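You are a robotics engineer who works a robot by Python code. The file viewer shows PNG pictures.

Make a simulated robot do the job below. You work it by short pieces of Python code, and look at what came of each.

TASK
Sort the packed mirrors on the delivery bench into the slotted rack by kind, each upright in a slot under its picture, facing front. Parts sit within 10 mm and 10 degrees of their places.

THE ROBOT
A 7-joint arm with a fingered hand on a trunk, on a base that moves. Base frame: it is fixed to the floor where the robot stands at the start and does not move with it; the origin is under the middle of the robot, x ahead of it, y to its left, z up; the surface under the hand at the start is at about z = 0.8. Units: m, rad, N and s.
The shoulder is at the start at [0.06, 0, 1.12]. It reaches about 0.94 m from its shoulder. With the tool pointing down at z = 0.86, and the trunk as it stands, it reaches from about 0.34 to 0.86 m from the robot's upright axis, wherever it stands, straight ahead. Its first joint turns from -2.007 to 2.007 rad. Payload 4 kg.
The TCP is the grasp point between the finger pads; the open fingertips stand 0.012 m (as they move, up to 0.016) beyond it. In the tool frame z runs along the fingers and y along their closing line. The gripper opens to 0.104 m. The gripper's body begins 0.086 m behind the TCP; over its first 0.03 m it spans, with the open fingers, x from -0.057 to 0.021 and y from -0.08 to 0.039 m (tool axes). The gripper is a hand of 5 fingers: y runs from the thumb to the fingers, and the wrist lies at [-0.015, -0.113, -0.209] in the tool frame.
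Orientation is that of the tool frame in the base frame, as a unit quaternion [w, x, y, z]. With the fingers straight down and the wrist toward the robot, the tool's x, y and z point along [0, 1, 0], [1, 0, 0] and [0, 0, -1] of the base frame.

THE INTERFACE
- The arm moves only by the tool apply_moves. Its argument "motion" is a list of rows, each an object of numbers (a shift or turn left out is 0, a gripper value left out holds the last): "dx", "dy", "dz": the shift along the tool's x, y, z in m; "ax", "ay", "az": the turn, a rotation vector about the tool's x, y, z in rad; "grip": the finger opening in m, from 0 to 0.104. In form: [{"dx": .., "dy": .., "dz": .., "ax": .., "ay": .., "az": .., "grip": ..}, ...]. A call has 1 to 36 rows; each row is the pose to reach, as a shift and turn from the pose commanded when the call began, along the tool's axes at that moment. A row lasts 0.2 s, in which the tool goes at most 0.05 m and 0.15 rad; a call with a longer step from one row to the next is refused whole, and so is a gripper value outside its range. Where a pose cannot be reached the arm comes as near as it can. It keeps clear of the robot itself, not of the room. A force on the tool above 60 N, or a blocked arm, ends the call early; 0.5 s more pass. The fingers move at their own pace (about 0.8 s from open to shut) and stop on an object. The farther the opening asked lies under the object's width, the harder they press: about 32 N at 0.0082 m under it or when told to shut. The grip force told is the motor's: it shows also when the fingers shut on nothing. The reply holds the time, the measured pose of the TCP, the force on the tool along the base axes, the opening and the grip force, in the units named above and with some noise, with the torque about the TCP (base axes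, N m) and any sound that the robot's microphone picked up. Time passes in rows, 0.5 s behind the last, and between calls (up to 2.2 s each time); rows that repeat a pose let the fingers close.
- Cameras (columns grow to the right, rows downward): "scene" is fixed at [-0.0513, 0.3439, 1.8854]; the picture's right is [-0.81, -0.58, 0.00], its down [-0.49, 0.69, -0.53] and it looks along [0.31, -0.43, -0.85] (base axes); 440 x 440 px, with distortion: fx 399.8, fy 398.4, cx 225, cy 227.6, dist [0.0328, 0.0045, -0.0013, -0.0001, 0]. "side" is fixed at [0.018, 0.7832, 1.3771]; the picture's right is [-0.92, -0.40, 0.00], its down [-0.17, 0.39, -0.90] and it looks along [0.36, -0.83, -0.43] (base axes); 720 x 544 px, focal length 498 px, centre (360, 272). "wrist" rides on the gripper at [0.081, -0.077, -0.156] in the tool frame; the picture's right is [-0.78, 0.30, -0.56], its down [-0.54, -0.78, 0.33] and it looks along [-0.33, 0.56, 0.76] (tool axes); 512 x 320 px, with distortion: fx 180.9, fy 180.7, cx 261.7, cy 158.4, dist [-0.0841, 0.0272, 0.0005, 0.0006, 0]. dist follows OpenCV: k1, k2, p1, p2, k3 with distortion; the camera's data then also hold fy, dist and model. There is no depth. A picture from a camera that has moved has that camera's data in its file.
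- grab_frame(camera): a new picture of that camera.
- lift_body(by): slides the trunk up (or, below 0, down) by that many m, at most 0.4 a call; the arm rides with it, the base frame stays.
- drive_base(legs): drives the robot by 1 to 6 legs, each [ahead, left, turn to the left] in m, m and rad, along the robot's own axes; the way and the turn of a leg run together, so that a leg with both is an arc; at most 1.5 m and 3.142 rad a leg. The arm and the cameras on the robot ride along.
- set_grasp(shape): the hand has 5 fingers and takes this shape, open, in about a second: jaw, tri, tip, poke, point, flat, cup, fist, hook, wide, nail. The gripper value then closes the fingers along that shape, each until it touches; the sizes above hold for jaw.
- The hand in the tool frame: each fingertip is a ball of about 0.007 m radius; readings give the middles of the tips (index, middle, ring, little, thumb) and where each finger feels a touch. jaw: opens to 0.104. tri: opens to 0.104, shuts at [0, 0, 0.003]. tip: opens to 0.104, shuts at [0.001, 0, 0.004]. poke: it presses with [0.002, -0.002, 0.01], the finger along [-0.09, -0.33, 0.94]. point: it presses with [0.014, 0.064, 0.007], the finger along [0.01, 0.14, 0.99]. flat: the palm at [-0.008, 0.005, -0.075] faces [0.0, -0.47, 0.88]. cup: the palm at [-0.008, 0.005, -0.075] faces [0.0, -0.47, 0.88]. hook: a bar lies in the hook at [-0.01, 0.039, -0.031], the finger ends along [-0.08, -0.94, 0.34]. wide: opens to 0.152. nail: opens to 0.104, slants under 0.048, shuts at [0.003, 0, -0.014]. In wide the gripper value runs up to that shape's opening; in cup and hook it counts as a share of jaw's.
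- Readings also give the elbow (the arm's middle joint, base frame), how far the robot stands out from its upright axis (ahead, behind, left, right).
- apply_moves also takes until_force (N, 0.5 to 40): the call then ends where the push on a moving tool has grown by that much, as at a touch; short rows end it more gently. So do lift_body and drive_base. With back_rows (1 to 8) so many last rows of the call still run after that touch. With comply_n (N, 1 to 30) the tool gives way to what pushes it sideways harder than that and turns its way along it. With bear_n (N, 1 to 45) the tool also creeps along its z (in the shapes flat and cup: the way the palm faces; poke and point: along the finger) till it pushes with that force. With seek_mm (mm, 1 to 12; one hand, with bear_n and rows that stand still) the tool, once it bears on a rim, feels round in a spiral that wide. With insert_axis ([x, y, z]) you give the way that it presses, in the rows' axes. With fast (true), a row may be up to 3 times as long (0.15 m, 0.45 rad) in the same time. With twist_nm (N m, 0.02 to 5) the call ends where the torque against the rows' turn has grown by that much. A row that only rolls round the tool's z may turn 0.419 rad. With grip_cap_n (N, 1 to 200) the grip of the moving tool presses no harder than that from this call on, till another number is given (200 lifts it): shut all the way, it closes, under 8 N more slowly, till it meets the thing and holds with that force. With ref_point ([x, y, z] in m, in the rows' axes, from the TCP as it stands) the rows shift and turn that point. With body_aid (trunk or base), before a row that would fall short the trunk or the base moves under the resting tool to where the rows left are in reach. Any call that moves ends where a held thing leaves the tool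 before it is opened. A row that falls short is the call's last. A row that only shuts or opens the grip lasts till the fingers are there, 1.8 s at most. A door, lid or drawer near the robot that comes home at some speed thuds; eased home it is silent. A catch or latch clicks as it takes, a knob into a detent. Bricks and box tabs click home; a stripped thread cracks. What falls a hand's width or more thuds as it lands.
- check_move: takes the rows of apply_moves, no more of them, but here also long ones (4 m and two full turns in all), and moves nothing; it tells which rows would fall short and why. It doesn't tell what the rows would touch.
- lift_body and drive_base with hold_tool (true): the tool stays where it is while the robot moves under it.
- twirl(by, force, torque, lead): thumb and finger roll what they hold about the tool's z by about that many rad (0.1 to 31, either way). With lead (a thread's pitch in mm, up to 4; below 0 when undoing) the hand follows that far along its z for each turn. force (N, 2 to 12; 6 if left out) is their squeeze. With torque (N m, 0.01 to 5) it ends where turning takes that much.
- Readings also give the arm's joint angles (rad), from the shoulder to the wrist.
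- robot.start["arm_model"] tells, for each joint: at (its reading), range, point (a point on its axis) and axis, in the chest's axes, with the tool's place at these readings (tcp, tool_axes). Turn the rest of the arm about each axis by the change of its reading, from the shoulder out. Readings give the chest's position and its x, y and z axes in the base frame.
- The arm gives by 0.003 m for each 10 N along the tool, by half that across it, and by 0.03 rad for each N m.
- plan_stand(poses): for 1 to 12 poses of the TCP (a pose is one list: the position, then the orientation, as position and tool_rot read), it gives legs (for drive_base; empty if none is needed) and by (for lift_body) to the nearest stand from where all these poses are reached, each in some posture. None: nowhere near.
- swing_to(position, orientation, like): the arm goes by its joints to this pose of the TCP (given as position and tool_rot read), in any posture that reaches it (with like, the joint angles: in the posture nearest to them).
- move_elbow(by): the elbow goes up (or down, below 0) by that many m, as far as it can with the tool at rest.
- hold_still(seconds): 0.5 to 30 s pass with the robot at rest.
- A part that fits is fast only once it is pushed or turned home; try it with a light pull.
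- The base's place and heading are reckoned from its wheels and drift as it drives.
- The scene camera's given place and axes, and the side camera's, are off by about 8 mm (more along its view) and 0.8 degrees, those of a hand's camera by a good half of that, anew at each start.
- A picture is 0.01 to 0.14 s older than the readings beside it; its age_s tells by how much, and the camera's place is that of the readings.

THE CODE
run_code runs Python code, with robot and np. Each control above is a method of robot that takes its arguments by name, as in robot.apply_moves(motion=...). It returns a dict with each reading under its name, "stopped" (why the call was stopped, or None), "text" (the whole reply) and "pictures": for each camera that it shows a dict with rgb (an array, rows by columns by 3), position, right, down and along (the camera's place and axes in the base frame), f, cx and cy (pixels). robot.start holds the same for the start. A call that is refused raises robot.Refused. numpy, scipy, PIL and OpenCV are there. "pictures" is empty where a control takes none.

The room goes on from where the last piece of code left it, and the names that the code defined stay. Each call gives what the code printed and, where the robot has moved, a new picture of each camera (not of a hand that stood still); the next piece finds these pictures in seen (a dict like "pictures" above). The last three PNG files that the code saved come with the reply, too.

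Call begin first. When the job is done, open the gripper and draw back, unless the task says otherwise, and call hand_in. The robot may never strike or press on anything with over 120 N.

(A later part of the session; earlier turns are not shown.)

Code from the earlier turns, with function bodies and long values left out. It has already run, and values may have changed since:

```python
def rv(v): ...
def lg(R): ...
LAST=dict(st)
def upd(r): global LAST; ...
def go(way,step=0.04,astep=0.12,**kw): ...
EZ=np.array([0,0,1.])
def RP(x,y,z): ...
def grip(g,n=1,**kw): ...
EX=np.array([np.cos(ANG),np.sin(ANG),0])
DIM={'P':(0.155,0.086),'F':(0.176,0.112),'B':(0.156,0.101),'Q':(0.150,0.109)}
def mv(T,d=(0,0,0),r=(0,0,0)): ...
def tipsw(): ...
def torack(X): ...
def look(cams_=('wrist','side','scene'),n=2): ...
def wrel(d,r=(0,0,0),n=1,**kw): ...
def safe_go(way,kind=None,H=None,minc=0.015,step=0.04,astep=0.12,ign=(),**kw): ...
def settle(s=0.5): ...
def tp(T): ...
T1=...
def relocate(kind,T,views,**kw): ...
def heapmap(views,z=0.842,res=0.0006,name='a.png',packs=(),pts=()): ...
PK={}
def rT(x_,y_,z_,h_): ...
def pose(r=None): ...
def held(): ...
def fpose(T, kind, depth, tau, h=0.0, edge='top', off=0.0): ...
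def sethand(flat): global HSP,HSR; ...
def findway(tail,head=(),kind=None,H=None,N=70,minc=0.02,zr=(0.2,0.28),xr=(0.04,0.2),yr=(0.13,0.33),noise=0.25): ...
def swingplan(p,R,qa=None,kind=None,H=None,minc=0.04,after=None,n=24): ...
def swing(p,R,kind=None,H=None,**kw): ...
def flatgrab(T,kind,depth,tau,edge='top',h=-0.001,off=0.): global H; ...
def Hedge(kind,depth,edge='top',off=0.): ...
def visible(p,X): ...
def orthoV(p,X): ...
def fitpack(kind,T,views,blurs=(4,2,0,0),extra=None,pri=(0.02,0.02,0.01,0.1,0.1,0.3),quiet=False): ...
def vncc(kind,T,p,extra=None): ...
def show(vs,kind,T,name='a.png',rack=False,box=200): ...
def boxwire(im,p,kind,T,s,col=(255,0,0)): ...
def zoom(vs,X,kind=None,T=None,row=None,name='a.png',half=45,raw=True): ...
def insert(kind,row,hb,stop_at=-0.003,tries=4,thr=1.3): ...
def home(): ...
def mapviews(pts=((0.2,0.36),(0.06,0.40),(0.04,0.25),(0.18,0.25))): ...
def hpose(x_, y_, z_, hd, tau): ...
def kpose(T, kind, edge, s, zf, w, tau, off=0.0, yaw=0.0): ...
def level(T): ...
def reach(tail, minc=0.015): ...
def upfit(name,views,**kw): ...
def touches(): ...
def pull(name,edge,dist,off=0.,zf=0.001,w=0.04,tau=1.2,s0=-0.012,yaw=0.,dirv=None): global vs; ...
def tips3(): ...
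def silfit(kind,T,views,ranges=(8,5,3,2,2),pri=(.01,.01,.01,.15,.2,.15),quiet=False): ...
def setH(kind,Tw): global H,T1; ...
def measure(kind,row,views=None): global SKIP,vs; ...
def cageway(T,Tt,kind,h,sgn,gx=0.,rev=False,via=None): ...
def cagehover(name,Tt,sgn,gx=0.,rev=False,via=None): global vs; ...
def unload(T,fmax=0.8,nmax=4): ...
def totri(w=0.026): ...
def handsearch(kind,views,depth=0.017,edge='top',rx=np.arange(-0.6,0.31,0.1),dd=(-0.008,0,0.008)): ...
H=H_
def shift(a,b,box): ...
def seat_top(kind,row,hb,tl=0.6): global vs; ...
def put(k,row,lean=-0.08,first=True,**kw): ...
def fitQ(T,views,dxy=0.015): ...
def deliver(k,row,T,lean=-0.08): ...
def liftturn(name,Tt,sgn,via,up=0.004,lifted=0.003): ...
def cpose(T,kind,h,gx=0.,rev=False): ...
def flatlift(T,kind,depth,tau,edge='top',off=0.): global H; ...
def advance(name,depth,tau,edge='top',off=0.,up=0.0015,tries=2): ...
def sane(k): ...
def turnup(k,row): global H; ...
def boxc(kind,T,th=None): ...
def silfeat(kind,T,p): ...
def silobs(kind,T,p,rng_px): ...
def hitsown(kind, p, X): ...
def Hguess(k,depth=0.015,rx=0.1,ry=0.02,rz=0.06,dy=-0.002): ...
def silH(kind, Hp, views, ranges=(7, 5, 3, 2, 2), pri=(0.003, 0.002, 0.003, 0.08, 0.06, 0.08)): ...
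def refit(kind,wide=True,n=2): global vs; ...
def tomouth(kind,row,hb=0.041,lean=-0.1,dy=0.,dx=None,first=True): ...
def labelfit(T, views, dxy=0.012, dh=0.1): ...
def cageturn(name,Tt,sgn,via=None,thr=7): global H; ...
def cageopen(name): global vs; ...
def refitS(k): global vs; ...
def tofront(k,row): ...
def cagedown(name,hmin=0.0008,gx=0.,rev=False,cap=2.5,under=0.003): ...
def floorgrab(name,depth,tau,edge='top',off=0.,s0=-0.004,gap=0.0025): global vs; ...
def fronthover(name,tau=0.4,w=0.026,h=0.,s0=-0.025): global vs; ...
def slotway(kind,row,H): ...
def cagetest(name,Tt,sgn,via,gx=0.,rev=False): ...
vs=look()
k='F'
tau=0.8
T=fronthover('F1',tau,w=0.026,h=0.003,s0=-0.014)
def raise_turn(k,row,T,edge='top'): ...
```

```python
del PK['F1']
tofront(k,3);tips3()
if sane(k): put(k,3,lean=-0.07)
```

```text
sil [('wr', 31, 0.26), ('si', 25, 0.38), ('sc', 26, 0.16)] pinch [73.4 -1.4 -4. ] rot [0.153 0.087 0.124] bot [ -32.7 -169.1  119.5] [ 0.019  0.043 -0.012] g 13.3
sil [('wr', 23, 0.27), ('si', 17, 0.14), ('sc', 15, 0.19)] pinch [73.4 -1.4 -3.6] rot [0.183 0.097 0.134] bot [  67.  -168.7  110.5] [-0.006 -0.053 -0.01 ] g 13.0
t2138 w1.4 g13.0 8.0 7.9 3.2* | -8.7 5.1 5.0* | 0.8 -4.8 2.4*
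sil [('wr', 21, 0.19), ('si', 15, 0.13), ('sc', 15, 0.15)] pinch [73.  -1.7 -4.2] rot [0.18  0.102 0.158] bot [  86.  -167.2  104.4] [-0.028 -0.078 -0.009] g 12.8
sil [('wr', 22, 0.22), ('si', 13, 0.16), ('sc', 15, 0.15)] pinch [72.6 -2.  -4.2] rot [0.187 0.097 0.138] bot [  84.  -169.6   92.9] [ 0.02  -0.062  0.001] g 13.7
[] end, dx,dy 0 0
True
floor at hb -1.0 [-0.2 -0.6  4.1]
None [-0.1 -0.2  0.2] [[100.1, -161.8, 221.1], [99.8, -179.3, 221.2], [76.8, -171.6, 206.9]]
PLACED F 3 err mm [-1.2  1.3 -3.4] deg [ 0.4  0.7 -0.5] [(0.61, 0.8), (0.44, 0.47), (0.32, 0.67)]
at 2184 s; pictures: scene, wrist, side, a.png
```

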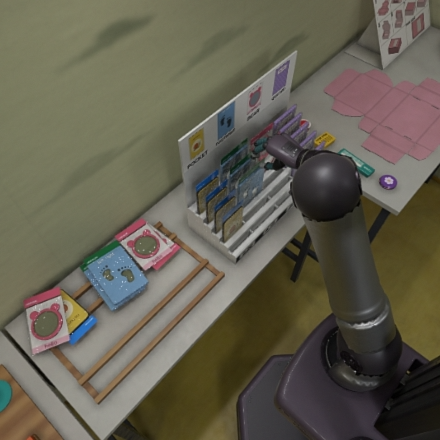

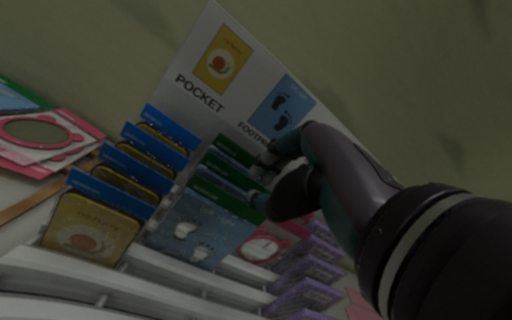

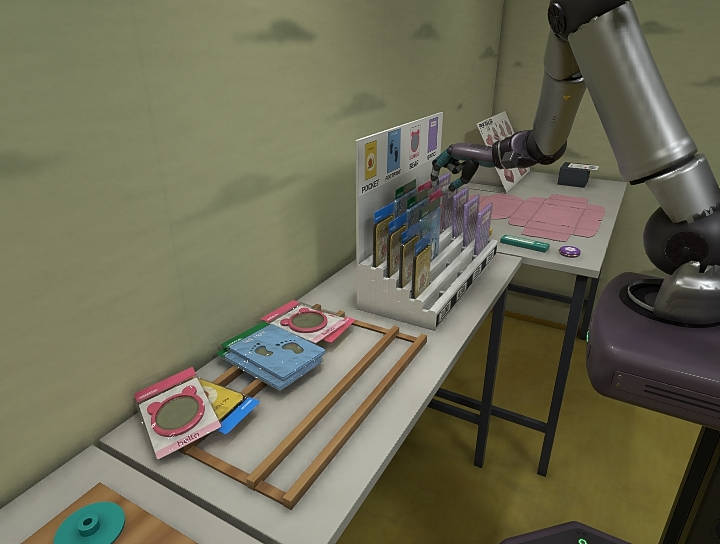

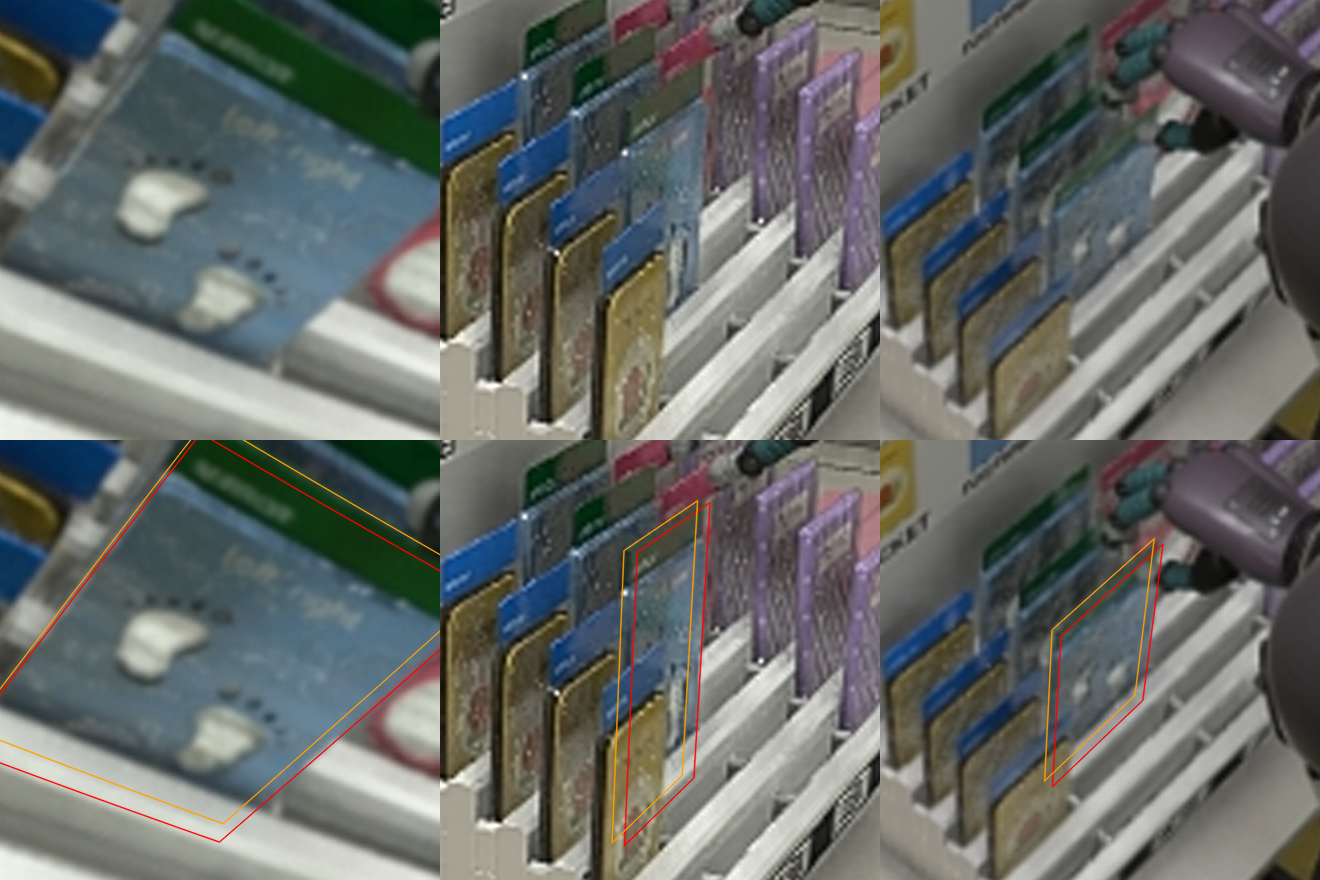

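```python
home();MV=mapviews(((0.24,0.50),(0.18,0.42),(0.2,0.28),(0.16,0.22)));home()
T0=rT(0.25,0.477,0.032,-0.47);best=max([fitpack('B',mv(T0,(0,0,0),(a,b,0)),MV,pri=(.02,.02,.01,.2,.2,.3),quiet=True) for a,b in[(0,0),(-0.2,0),(-0.2,-0.1)]],key=lambda T_:sum(vncc('B',T_,v)[0] for v in MV))
PK['B3']=('B',fitpack('B',best,MV,pri=(.02,.02,.01,.2,.2,.3)))
PK['P5']=('P',relocate('P',rT(0.23,0.43,0.027,np.pi+0.05),MV,dxy=0.018))
upfit('F2',MV);upfit('B4',MV)
L,Wd=DIM['B'];Tb=PK['B3'][1];print((torack(np.array([Tb[0]+Tb[1]@np.array([a*L/2,b*Wd/2,0]) for a,b in[(1,1),(1,-1),(-1,-1),(-1,1)]]))*1000).round(0))
heapmap(MV,z=0.832,packs=list(PK.values()),name='b.png');zoom([MV[0],MV[-2],MV[-1]],Tb[0],'B',Tb,None,half=73)
```

```text
swing 0.89 0.134 0.14 [-0.18  0.39  0.05  1.69 -0.22  0.7   1.01] -> [-0.194, 0.386, 0.031, 1.693, -0.206, 0.702, 0.995]
swing 0.91 0.057 0.0 [-0.23  0.39 -0.01  1.69 -0.18  0.7   0.98] -> [-0.232, 0.384, -0.017, 1.693, -0.175, 0.7, 0.972]
B rack [257.8 473.2  35.1] head -0.488 n [0.005 0.192 0.981] ncc [0.92, 0.89, 0.84, 0.84, 0.82, 0.89]
P rack [234.  427.9  21.9] head 3.158 n [0.039 0.128 0.991] ncc [0.5, 0.55, 0.58, 0.64, 0.51, 0.56]
F rack [229.3 255.2  36.5] head -0.159 n [0.008 0.002 1.   ] ncc [0.89, 0.88, 0.91, 0.95, 0.81, 0.91]
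B rack [241.3 138.6  35.9] head -0.112 n [-0.009  0.007  1.   ] ncc [0.92, 0.88, 0.91, 0.91, 0.76, 0.86]
[[351. 481.  35.]
 [302. 392.  52.]
 [164. 465.  35.]
 [214. 554.  18.]]
at 2202 s; pictures: scene, wrist, side, b.png, a.png
```

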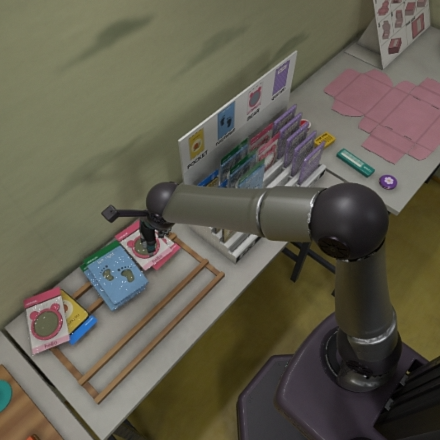

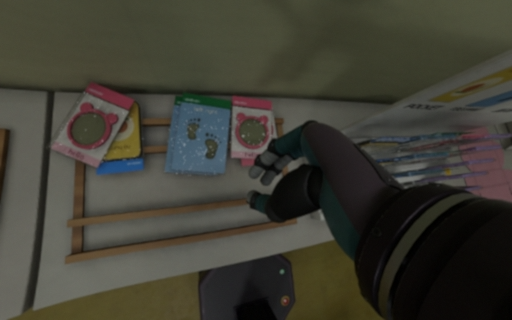

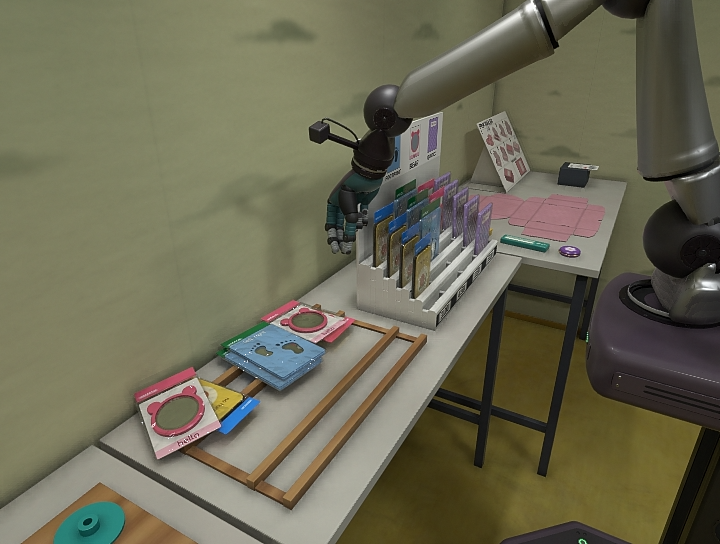

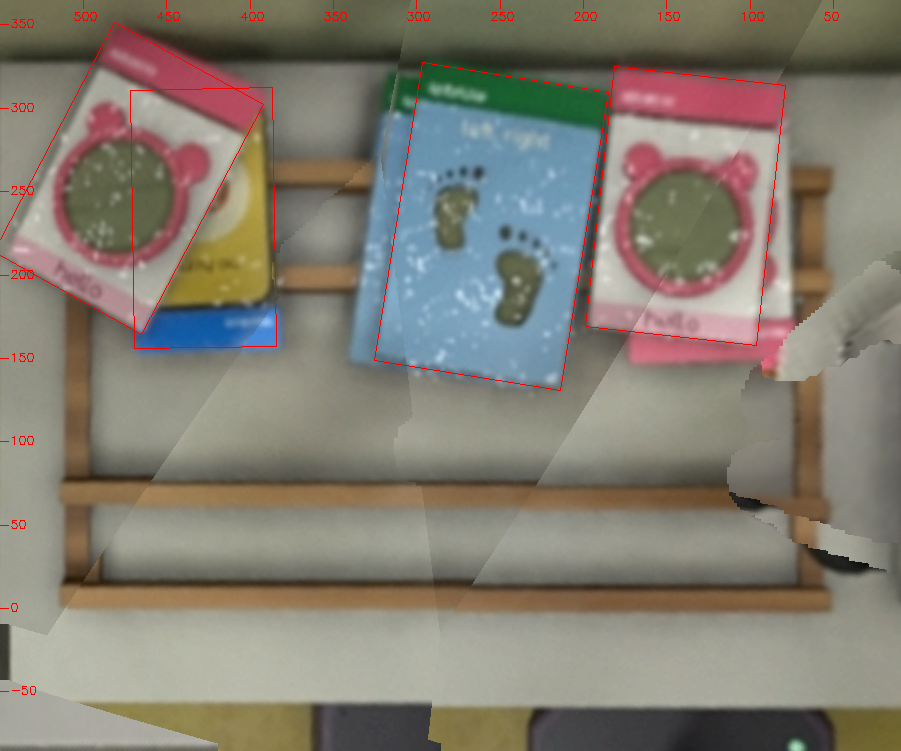

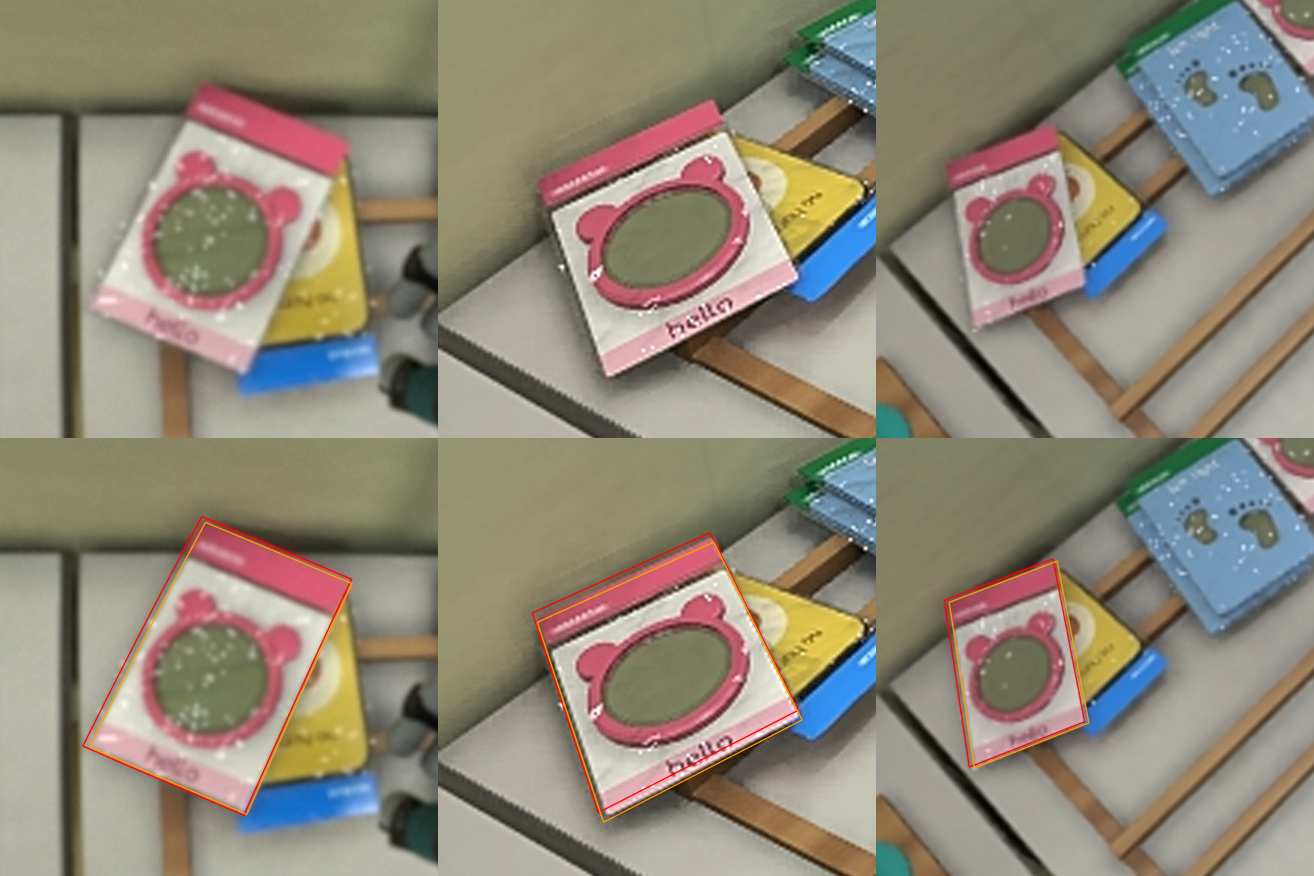

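```python
k,T=PK['F2'];T=level(T)
upd(robot.set_grasp(shape='wide'));sethand(False);grip(0.129)
def tpose(T,k,gx,gap,h,rev=True):
    # thumb tip 'gap' from the side edge, centre h over the face (wide hand, opened 16 mm more than the pack)
    p,R=cpose(T,k,0,gx,rev);t=np.array(LAST['fingertips'])[4];X=T[0]+T[1]@np.array([gx,(-1 if rev else 1)*(DIM[k][1]/2+0.007+gap),h]);return X-R@t,R
tail=[tpose(T,k,-0.07,0.003,0.09),tpose(T,k,-0.07,0.003,0.0)]
reach(tail);settle();v1=look(['wrist']);safe_go([tpose(T,k,-0.07,0.003,0.025)],ign=('heap',));settle();vs=look();T=level(upfit('F2',v1+vs))
heapmap(MV,z=0.837,packs=[PK['F2'],PK['B4']],pts=tipsw()[[0,1,2,4]],name='b.png');print((tp(T)*1000).round(1))
```

```text
swing 1.39 0.108 0.03 [-0.05  0.77  0.15  1.3   0.65  0.93 -1.65] -> [-0.047, 0.77, 0.147, 1.297, 0.651, 0.935, -1.653]
F rack [228.9 255.7  36.5] head -0.164 n [0.005 0.033 0.999] ncc [0.79, 0.74, 0.73, 0.89]
[[-73.5  75.6  24.1]
 [-56.   76.4  24. ]
 [-38.6  76.9  28.6]
 [-25.7  73.1  49.2]
 [-66.8 -67.1  22.8]]
at 2212 s; pictures: scene, wrist, side, b.png
```

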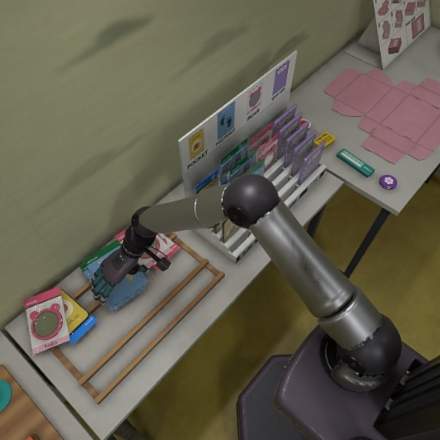

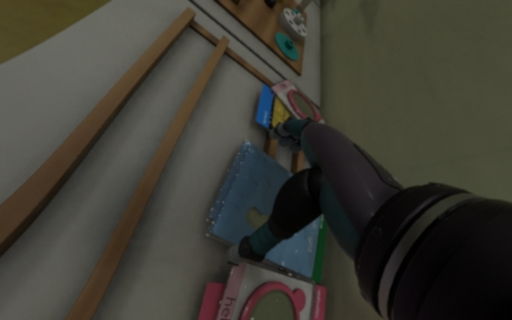

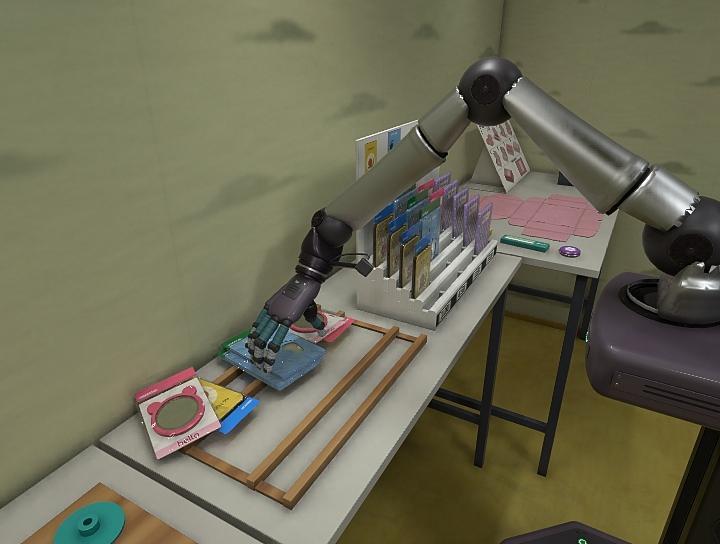

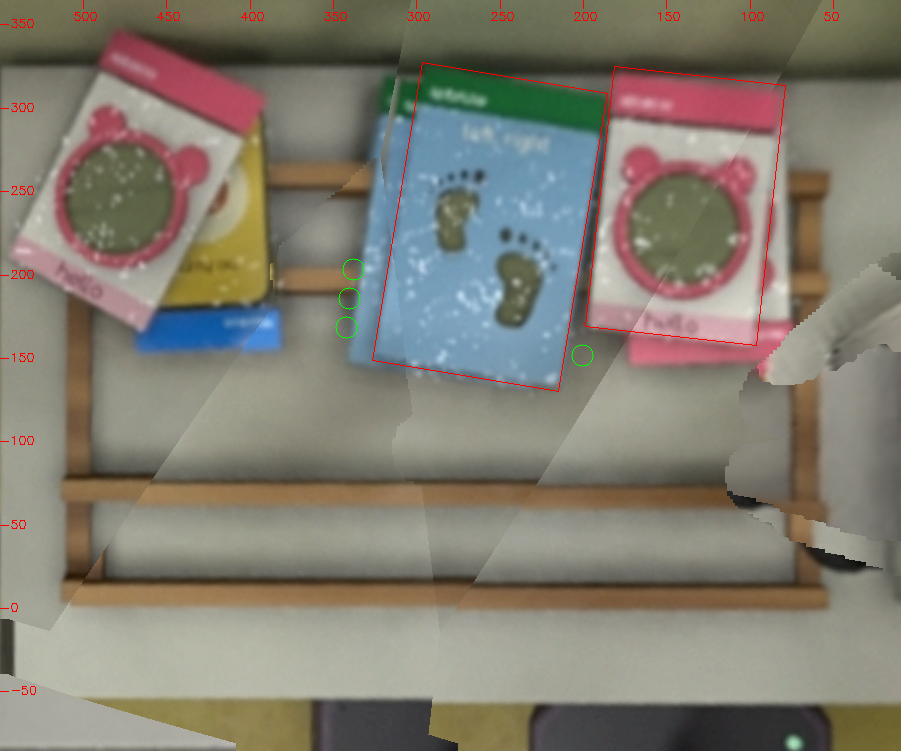

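```python
go([tpose(T,k,-0.064,0.003,0.008)],step=0.006);settle()
r=go([tpose(T,k,-0.064,0.003,0.0012)],step=0.001,until_force=1.8);settle();print(r['stopped'],touches(),(tp(T)[[0,1,4],2]*1000).round(1))
r=wrel(T[1][:,1]*0.028,n=10,until_force=3);settle();print(r['stopped'],touches())
wrel(-T[1][:,1]*0.002);wrel(EZ*0.06,n=4);settle();vs=look()
PK['F2']=('F',relocate('F',mv(T,(0,0.008,0),(0,0,-0.2)),vs,dxy=0.012));upfit('B4',vs);heapmap(vs,z=0.837,packs=[PK['F2'],PK['B4']],name='b.png')
```

```text
None [0, 0, 0, 0, 0] [ 0.3  0.2 -1. ]
None [0, 0, 0, 0, 0]
F rack [238.2 269.2  36.3] head -0.303 n [0.009 0.019 1.   ] ncc [0.83, 0.75, 0.77]
B rack [241.5 138.4  35.9] head -0.111 n [-0.013  0.018  1.   ] ncc [0.87, 0.74, 0.63]
at 2221 s; pictures: scene, wrist, side, b.png
```

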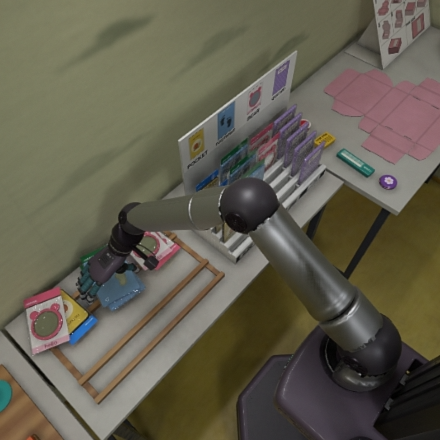

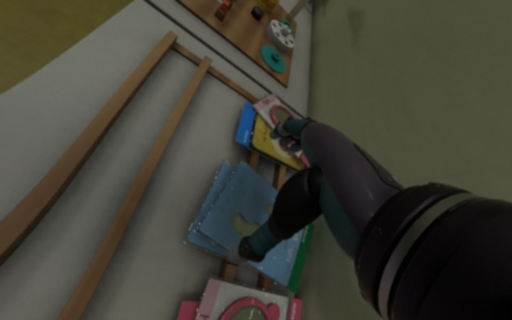

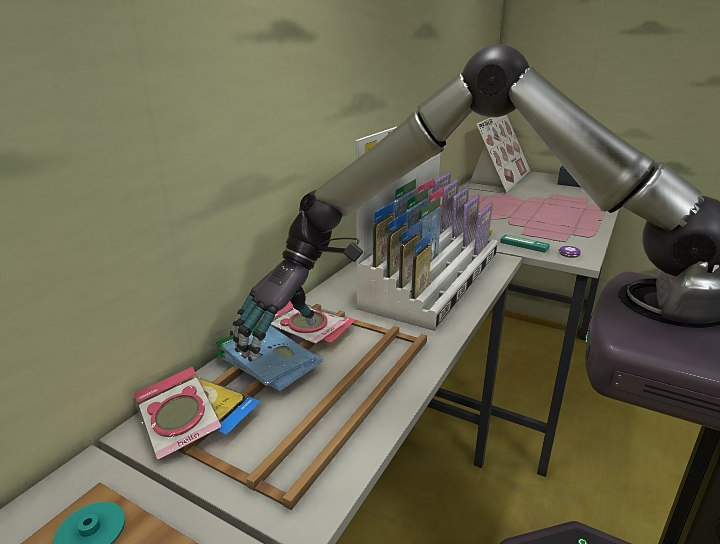

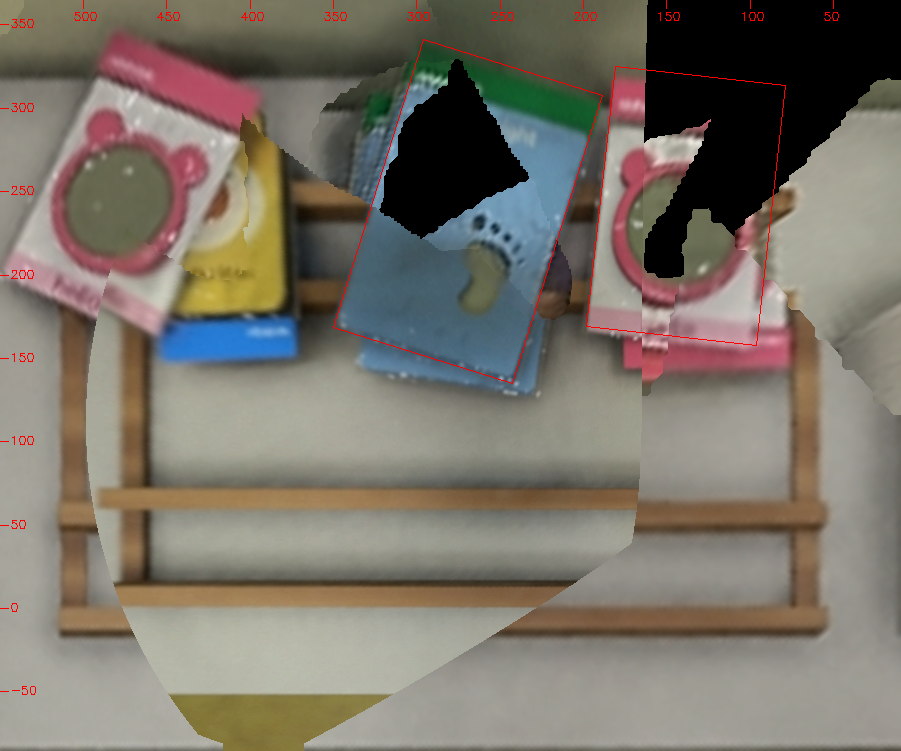

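```python
Tt=rT(0.194,0.285,0.0365,-2.85);via=(0.212,0.295)
T=cagehover('F2',Tt,-1,gx=-0.010,rev=True,via=via)
cagedown('F2',hmin=0.0008,gx=-0.010,rev=True,cap=2.0,under=0.002)
if LAST['mean force'][2]<3 and cageturn('F2',Tt,-1,via=via): cageopen('F2')
```

```text
{'heap': (-0.012, 0), 'wall': (0.043, 13), 'board': (0.108, 0), 'P5': (0.122, 0)}
way score 1.00 [-0.89  1.64 -1.43  0.76  0.85  1.39  1.5 ] 59
F rack [238.5 269.2  36.7] head -0.301 n [0.009 0.01  1.   ] ncc [0.8, 0.77, 0.82, 0.74]
[-0.07, 1.126, 0.122, 1.061, 0.709, 0.764, -1.656] (array([-0.8958,  1.6471, -1.4346,  0.7618,  0.8566,  1.3898,  1.5026]), np.float64(9.110076352469112e-05), np.float64(0.09429981145265465), np.float64(0.5502268742507247))
before [4.4 4.8 3.9] [0, 0, 0, 0, 0]
w0.1135 g2.0 Fz1.0 i 63.0,0.3 >-5.5,0.4 | m 62.7,2.3 >-5.3,-0.2 | r 62.2,-1.0 | t -62.3,-0.3 >6.9,0.8 h[ 0.6 -0.6  3.4 -0.1]
[[-15.2, 64.0], [1.3, 63.8], [16.5, 63.3], [-9.3, -61.2]]
in hand: centre [-9.5 -1.1  0.8] rot [-0.076  0.019 -3.139]
Fz1.2 g1.9 [1, 1, 0, 0, 1] [ 1.  -0.1  0.7] arm 0.118
Fz0.7 g1.5 [1, 1, 1, 0, 1] [1.3 0.1 1.2] arm 0.122
Fz0.5 g2.3 [1, 1, 0, 0, 1] [ 1.2 -0.1  0.9] arm 0.122
Fz0.6 g1.7 [1, 1, 0, 0, 1] [1.3 0.1 0.2] arm 0.121
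Fz0.6 g1.8 [1, 1, 0, 0, 1] [ 0.1 -1.2 -0.7] arm 0.120
Fz1.9 g1.9 [1, 1, 0, 0, 1] [ 0.5 -0.7 -0.9] arm 0.120
Fz1.2 g0.3 [1, 1, 0, 0, 1] [ 0.6 -0.7 -1.1] arm 0.113
Fz1.7 g0.6 [1, 1, 0, 0, 1] [ 0.1 -1.2 -1.8] arm 0.122
F rack [193.4 285.6  37.7] head -2.816 n [ 0.026 -0.011  1.   ] ncc [0.72, 0.75, 0.76]
at 2264 s; pictures: scene, wrist, side, a.png
```

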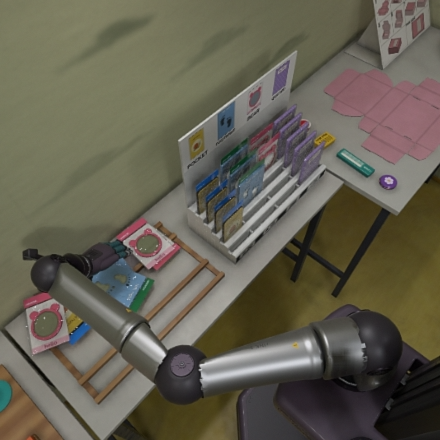

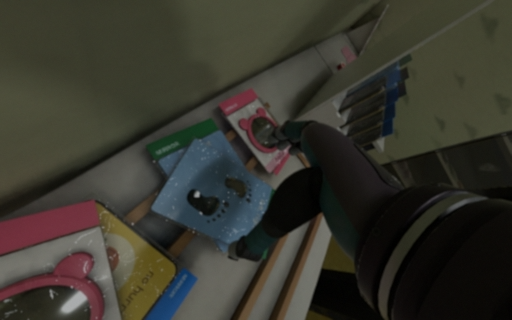

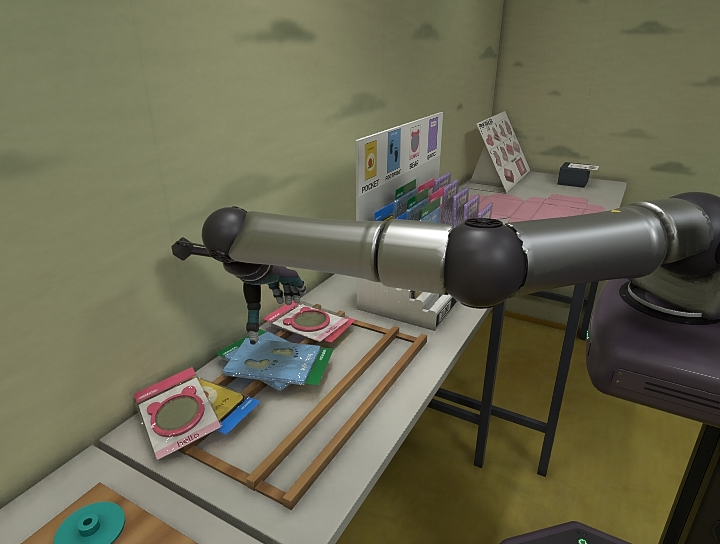

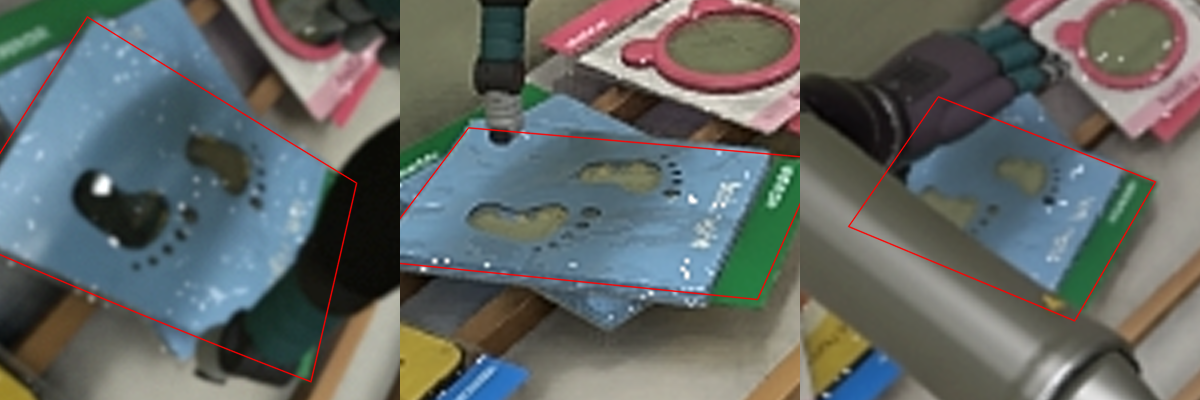

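```python
def voidgrab(name,depth,tau,h=0.002,s0=-0.002,edge='top',off=0.):
    global vs
    k,T=PK[name];T=level(T)
    go([fpose(T,k,s0,tau,0.012,edge,off)],step=0.006);settle()
    r=go([fpose(T,k,s0,tau,h,edge,off)],step=0.0015,until_force=1.5);settle();print('down',bool(r['stopped']),touches(),(tp(T)[[0,1,4]]*1000).round(1).tolist())
    if r['stopped']: return False
    ok=advance(name,depth,tau,edge,off,up=0.0,tries=1)
    vs=look();T2=fitpack(k,T,vs,blurs=(3,1.5,0),pri=(.01,.01,.002,.03,.03,.1));mvd=np.linalg.norm((T2[0]-T[0])[:2]);print('moved %.1f'%(mvd*1000))
    return ok and mvd<0.004
k='F';tau=0.88;T=fronthover('F2',tau,w=0.026,h=0.016,s0=-0.004)
if voidgrab('F2',0.022,tau) and flatlift(T,k,0.022,tau): print('lifted')
```

```text
swing 0.73 0.112 0.02 [-1.09  0.87 -1.13  1.59  0.85  1.19  2.59] -> [-1.086, 0.867, -1.126, 1.595, 0.853, 1.178, 2.592]
F rack [193.8 285.6  37.5] head -2.823 n [0.026 0.002 1.   ] ncc [0.82, 0.76, 0.83, 0.89]
[-0.965, 1.094, -0.902, 1.611, 1.049, 0.927, 2.485]
down True [0, 1, 0, 0, 0] [[108.9, 8.0, -9.6], [108.7, -9.0, -9.8], [78.1, -1.1, 17.4]]
at 2279 s; pictures: scene, wrist, side
```

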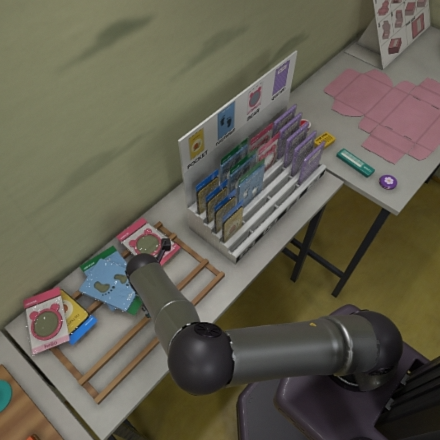

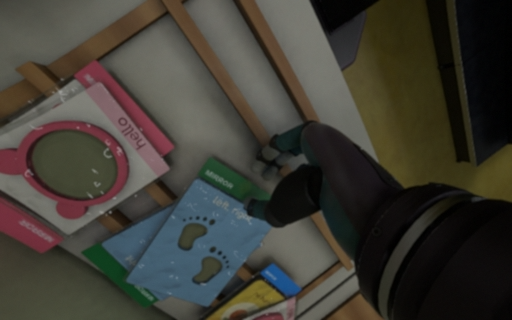

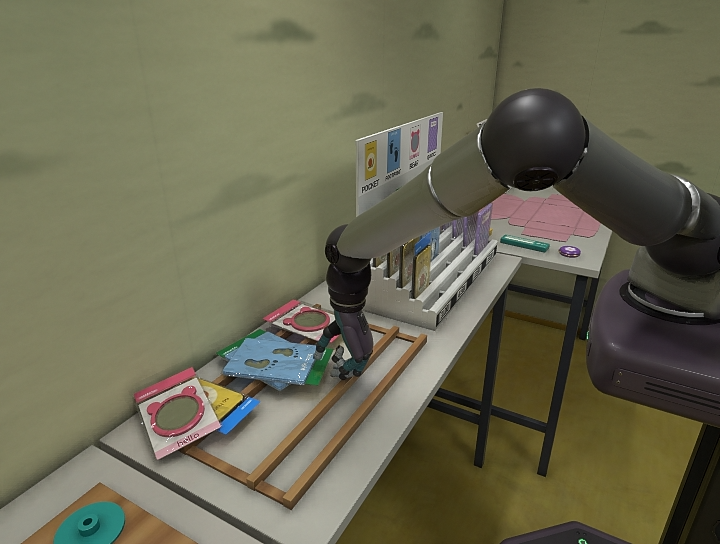

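```python
print(LAST['touch'],LAST['fingertips'][1]);p,R=pose();print((torack(p+R@np.array(LAST['touch'][1]))*1000).round(1))
T=level(PK['F2'][1]);wrel(EZ*0.003);grip(0.036);tau=1.05
KP=lambda s,z,t_=tau:kpose(T,k,'top',s,z,0.036,t_)
go([KP(-0.012,-0.006)],step=0.003,astep=0.04,until_force=2.5);settle();print(touches(),(tp(T)[[0,1,4]]*1000).round(1).tolist())
r=go([KP(-0.011,-0.016)],step=0.0015,until_force=1.5);settle();print(r['stopped'],touches(),(tp(T)[[0,1,4]]*1000).round(1).tolist(),LAST.get('touch'))
```

```text
[None, [-0.0083, 0.0409, -0.0003], None, None, None] [-0.0079, 0.0201, 0.0042]
[ 69.7 254.4  17.8]
[0, 0, 0, 0, 0] [[102.0, 8.8, -6.6], [102.2, -8.6, -5.7], [58.9, -0.4, 20.1]]
None [0, 0, 0, 0, 0] [[101.0, 8.1, -17.1], [101.2, -9.3, -16.2], [57.8, -1.1, 9.6]] None
at 2284 s; pictures: scene, wrist, side
```

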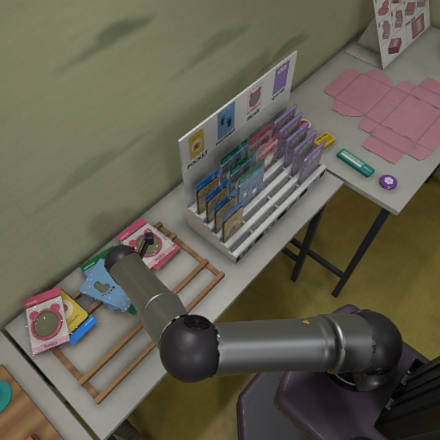

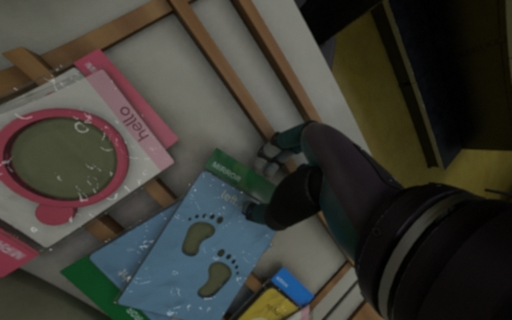

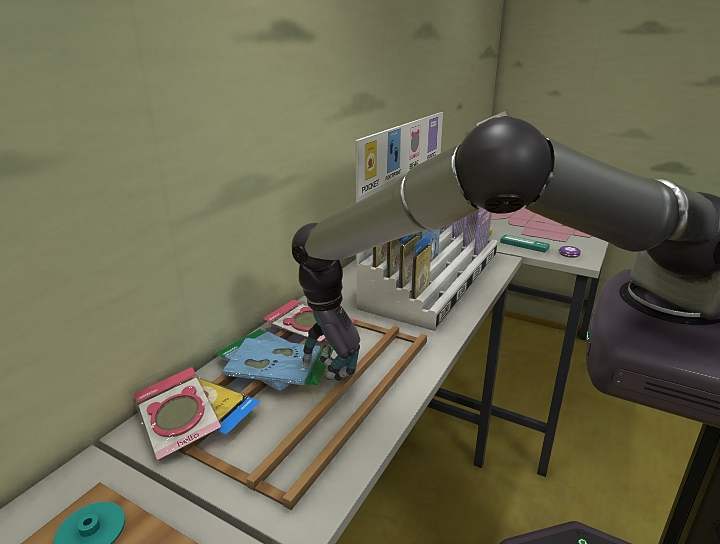

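```python
def underlift(name,zf=-0.0155,s=0.009,t0=1.05,t1=0.85,w0=0.036,depth=0.023):
    global vs
    k,T=PK[name];T=level(T)
    d=kpose(T,k,'top',s,zf,w0,t0)[0]-pose()[0];d[2]=0
    r=wrel(d,n=int(np.linalg.norm(d)/0.002),until_force=2.0);settle();print('in',bool(r['stopped']),touches(),(tp(T)[[0,1,4]]*1000).round(1).tolist())
    if r['stopped']: return False
    p,R=pose();tip=p+R@np.array([0,w0/2+0.0072,0.004]);R1=fpose(T,k,0,t1)[1];w1=0.027
    r=go([(tip+EZ*0.001-R1@np.array([0,w0/2+0.0072,0.004]),R1)],step=0.003,astep=0.04,until_force=2.5);settle()
    if r['stopped']: print('stopped',touches());return False
    p,R=pose();go([(tip+EZ*0.0015-R1@np.array([0,w1/2+0.0072,0.004]),R1,w1)],step=0.0015);settle();print(touches(),(tp(T)[[0,1,4]]*1000).round(1).tolist())
    vs=look();T2=fitpack(k,T,vs,blurs=(3,1.5,0),pri=(.01,.01,.002,.03,.03,.1));mvd=np.linalg.norm((T2[0]-T[0])[:2]);print('moved %.1f'%(mvd*1000))
    return mvd<0.004 and flatlift(T,k,depth,t1)
print(underlift('F2'))
```

```text
in False [1, 0, 0, 0, 0] [[80.7, 11.0, -16.0], [80.8, -6.4, -15.4], [37.5, 1.6, 10.7]]
[0, 0, 0, 0, 0] [[81.5, 10.8, -15.2], [81.4, -5.9, -15.2], [50.5, 1.9, 13.2]]
F rack [199.6 285.6  36.2] head -2.808 n [0.015 0.001 1.   ] ncc [0.76, 0.74, 0.88]
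moved 5.8
False
at 2291 s; pictures: scene, wrist, side
```

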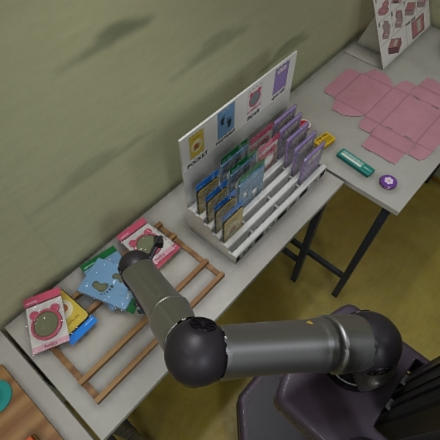

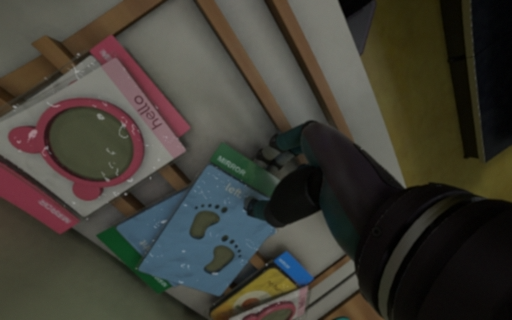

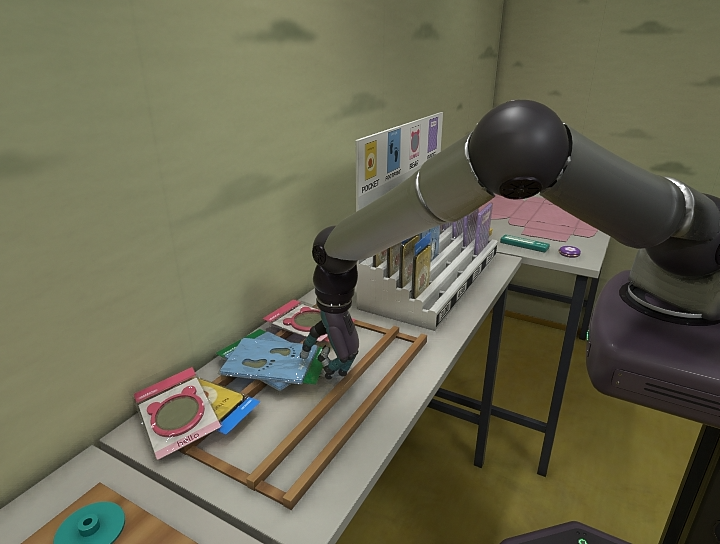

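```python
T=level(upfit('F2',vs));print((tp(T)[[0,1,4]]*1000).round(1).tolist())
r=wrel(-T[1][:,0]*0.006,n=4,until_force=2);print(LAST.get('touch'));settle();vs=look();T=level(upfit('F2',vs));print((tp(T)[[0,1,4]]*1000).round(1).tolist(),LAST.get('touch'))
zoom(vs,pose()[0],k,T,None,half=44)
```

```text
F rack [199.6 285.6  36.3] head -2.809 n [0.016 0.002 1.   ] ncc [0.76, 0.74, 0.88]
[[87.1, 7.7, -14.0], [86.8, -8.9, -13.9], [56.1, -0.7, 14.5]]
[[0.009, 0.0185, -0.0051], None, None, None, None]
F rack [204.1 288.9  37.7] head -2.809 n [0.017 0.008 1.   ] ncc [0.78, 0.75, 0.88]
[[85.7, 8.9, -14.1], [86.2, -7.3, -15.0], [55.5, 0.9, 13.4]] [[0.0093, 0.0175, -0.0052], None, None, None, None]
at 2293 s; pictures: scene, wrist, side, a.png
```

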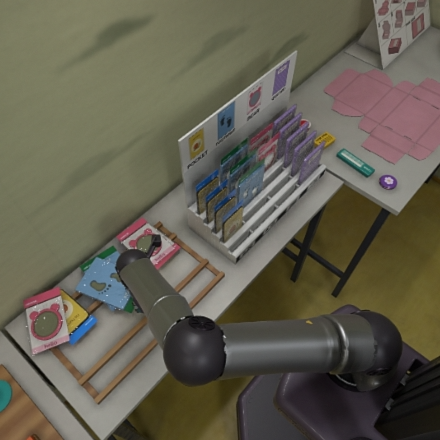

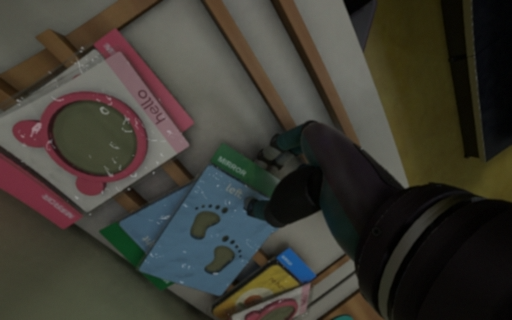

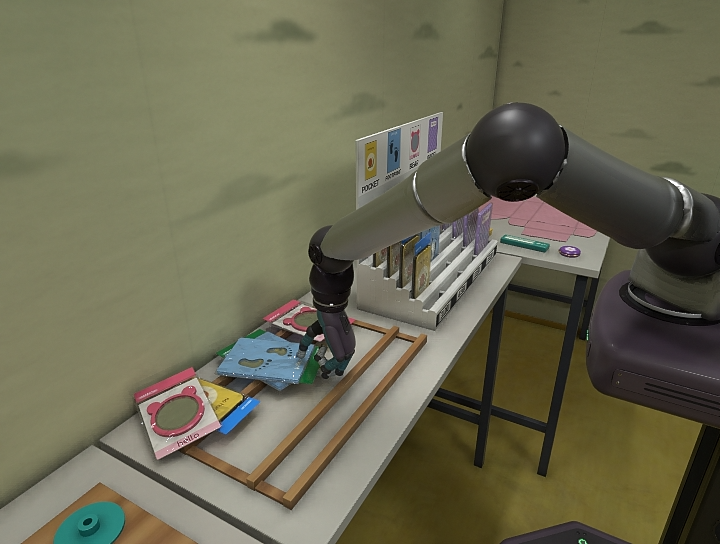

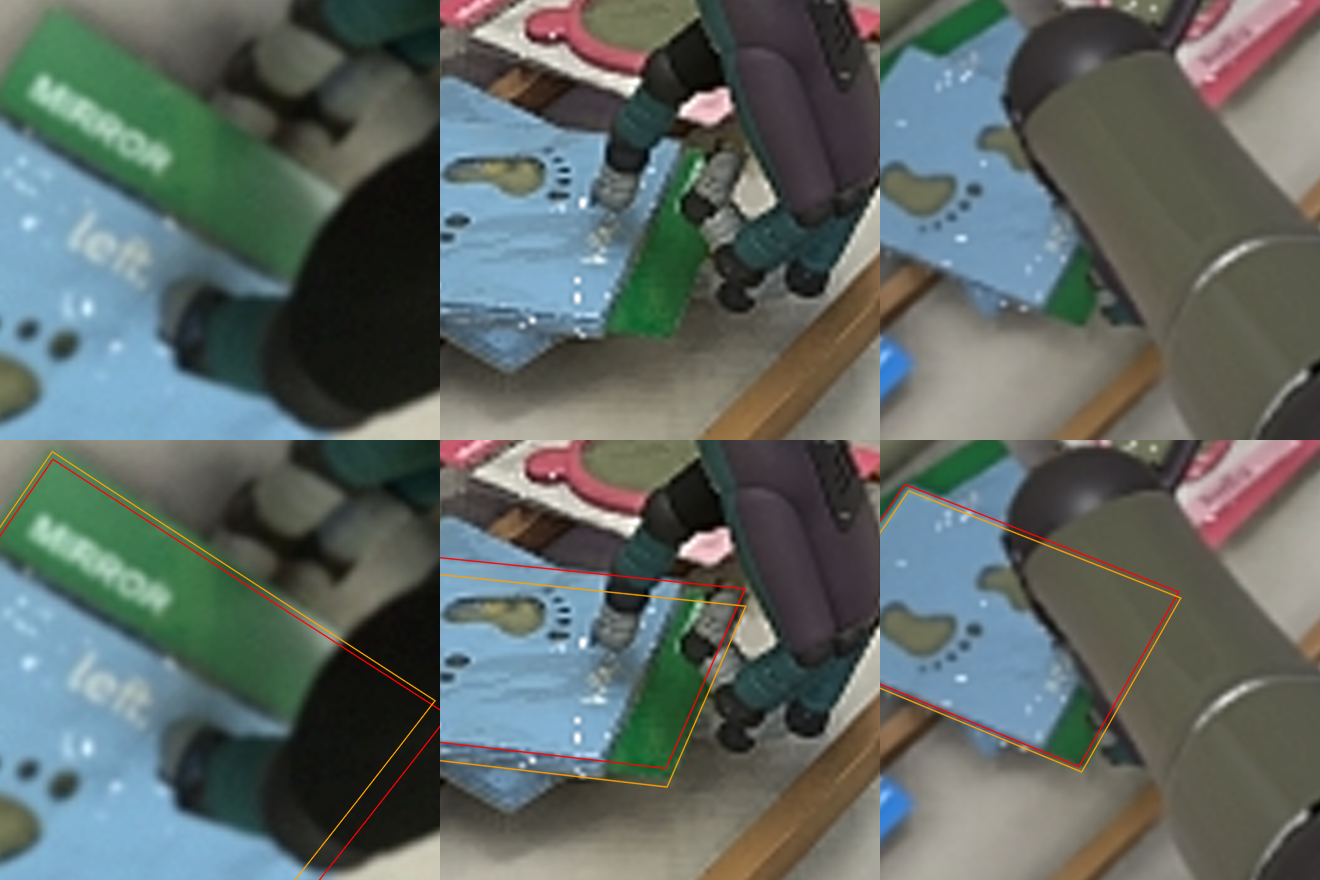

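```python
wrel(T[1][:,0]*0.001-EZ*0.0028,n=2,until_force=2);settle();print(touches())
r=wrel(-T[1][:,0]*0.008,n=5,until_force=2);print(LAST.get('touch'));settle();vs=look();T=level(upfit('F2',vs));tt=tp(T)[[0,1,4]];print((tt*1000).round(1).tolist(),LAST.get('touch'))
if DIM['F'][0]/2-tt[:2,0].mean()>0.0075: print(flatlift(T,k,0.023,0.85))
```

```text
[0, 0, 0, 0, 0]
[[0.0112, 0.0165, 0.0074], None, None, None, None]
F rack [207.9 289.   37.2] head -2.788 n [0.022 0.    1.   ] ncc [0.74, 0.74, 0.88]
[[84.2, 6.4, -16.2], [84.2, -10.9, -16.3], [53.7, -2.0, 12.0]] [[0.012, 0.0157, 0.0066], None, None, None, None]
at 2296 s; pictures: scene, wrist, side
```

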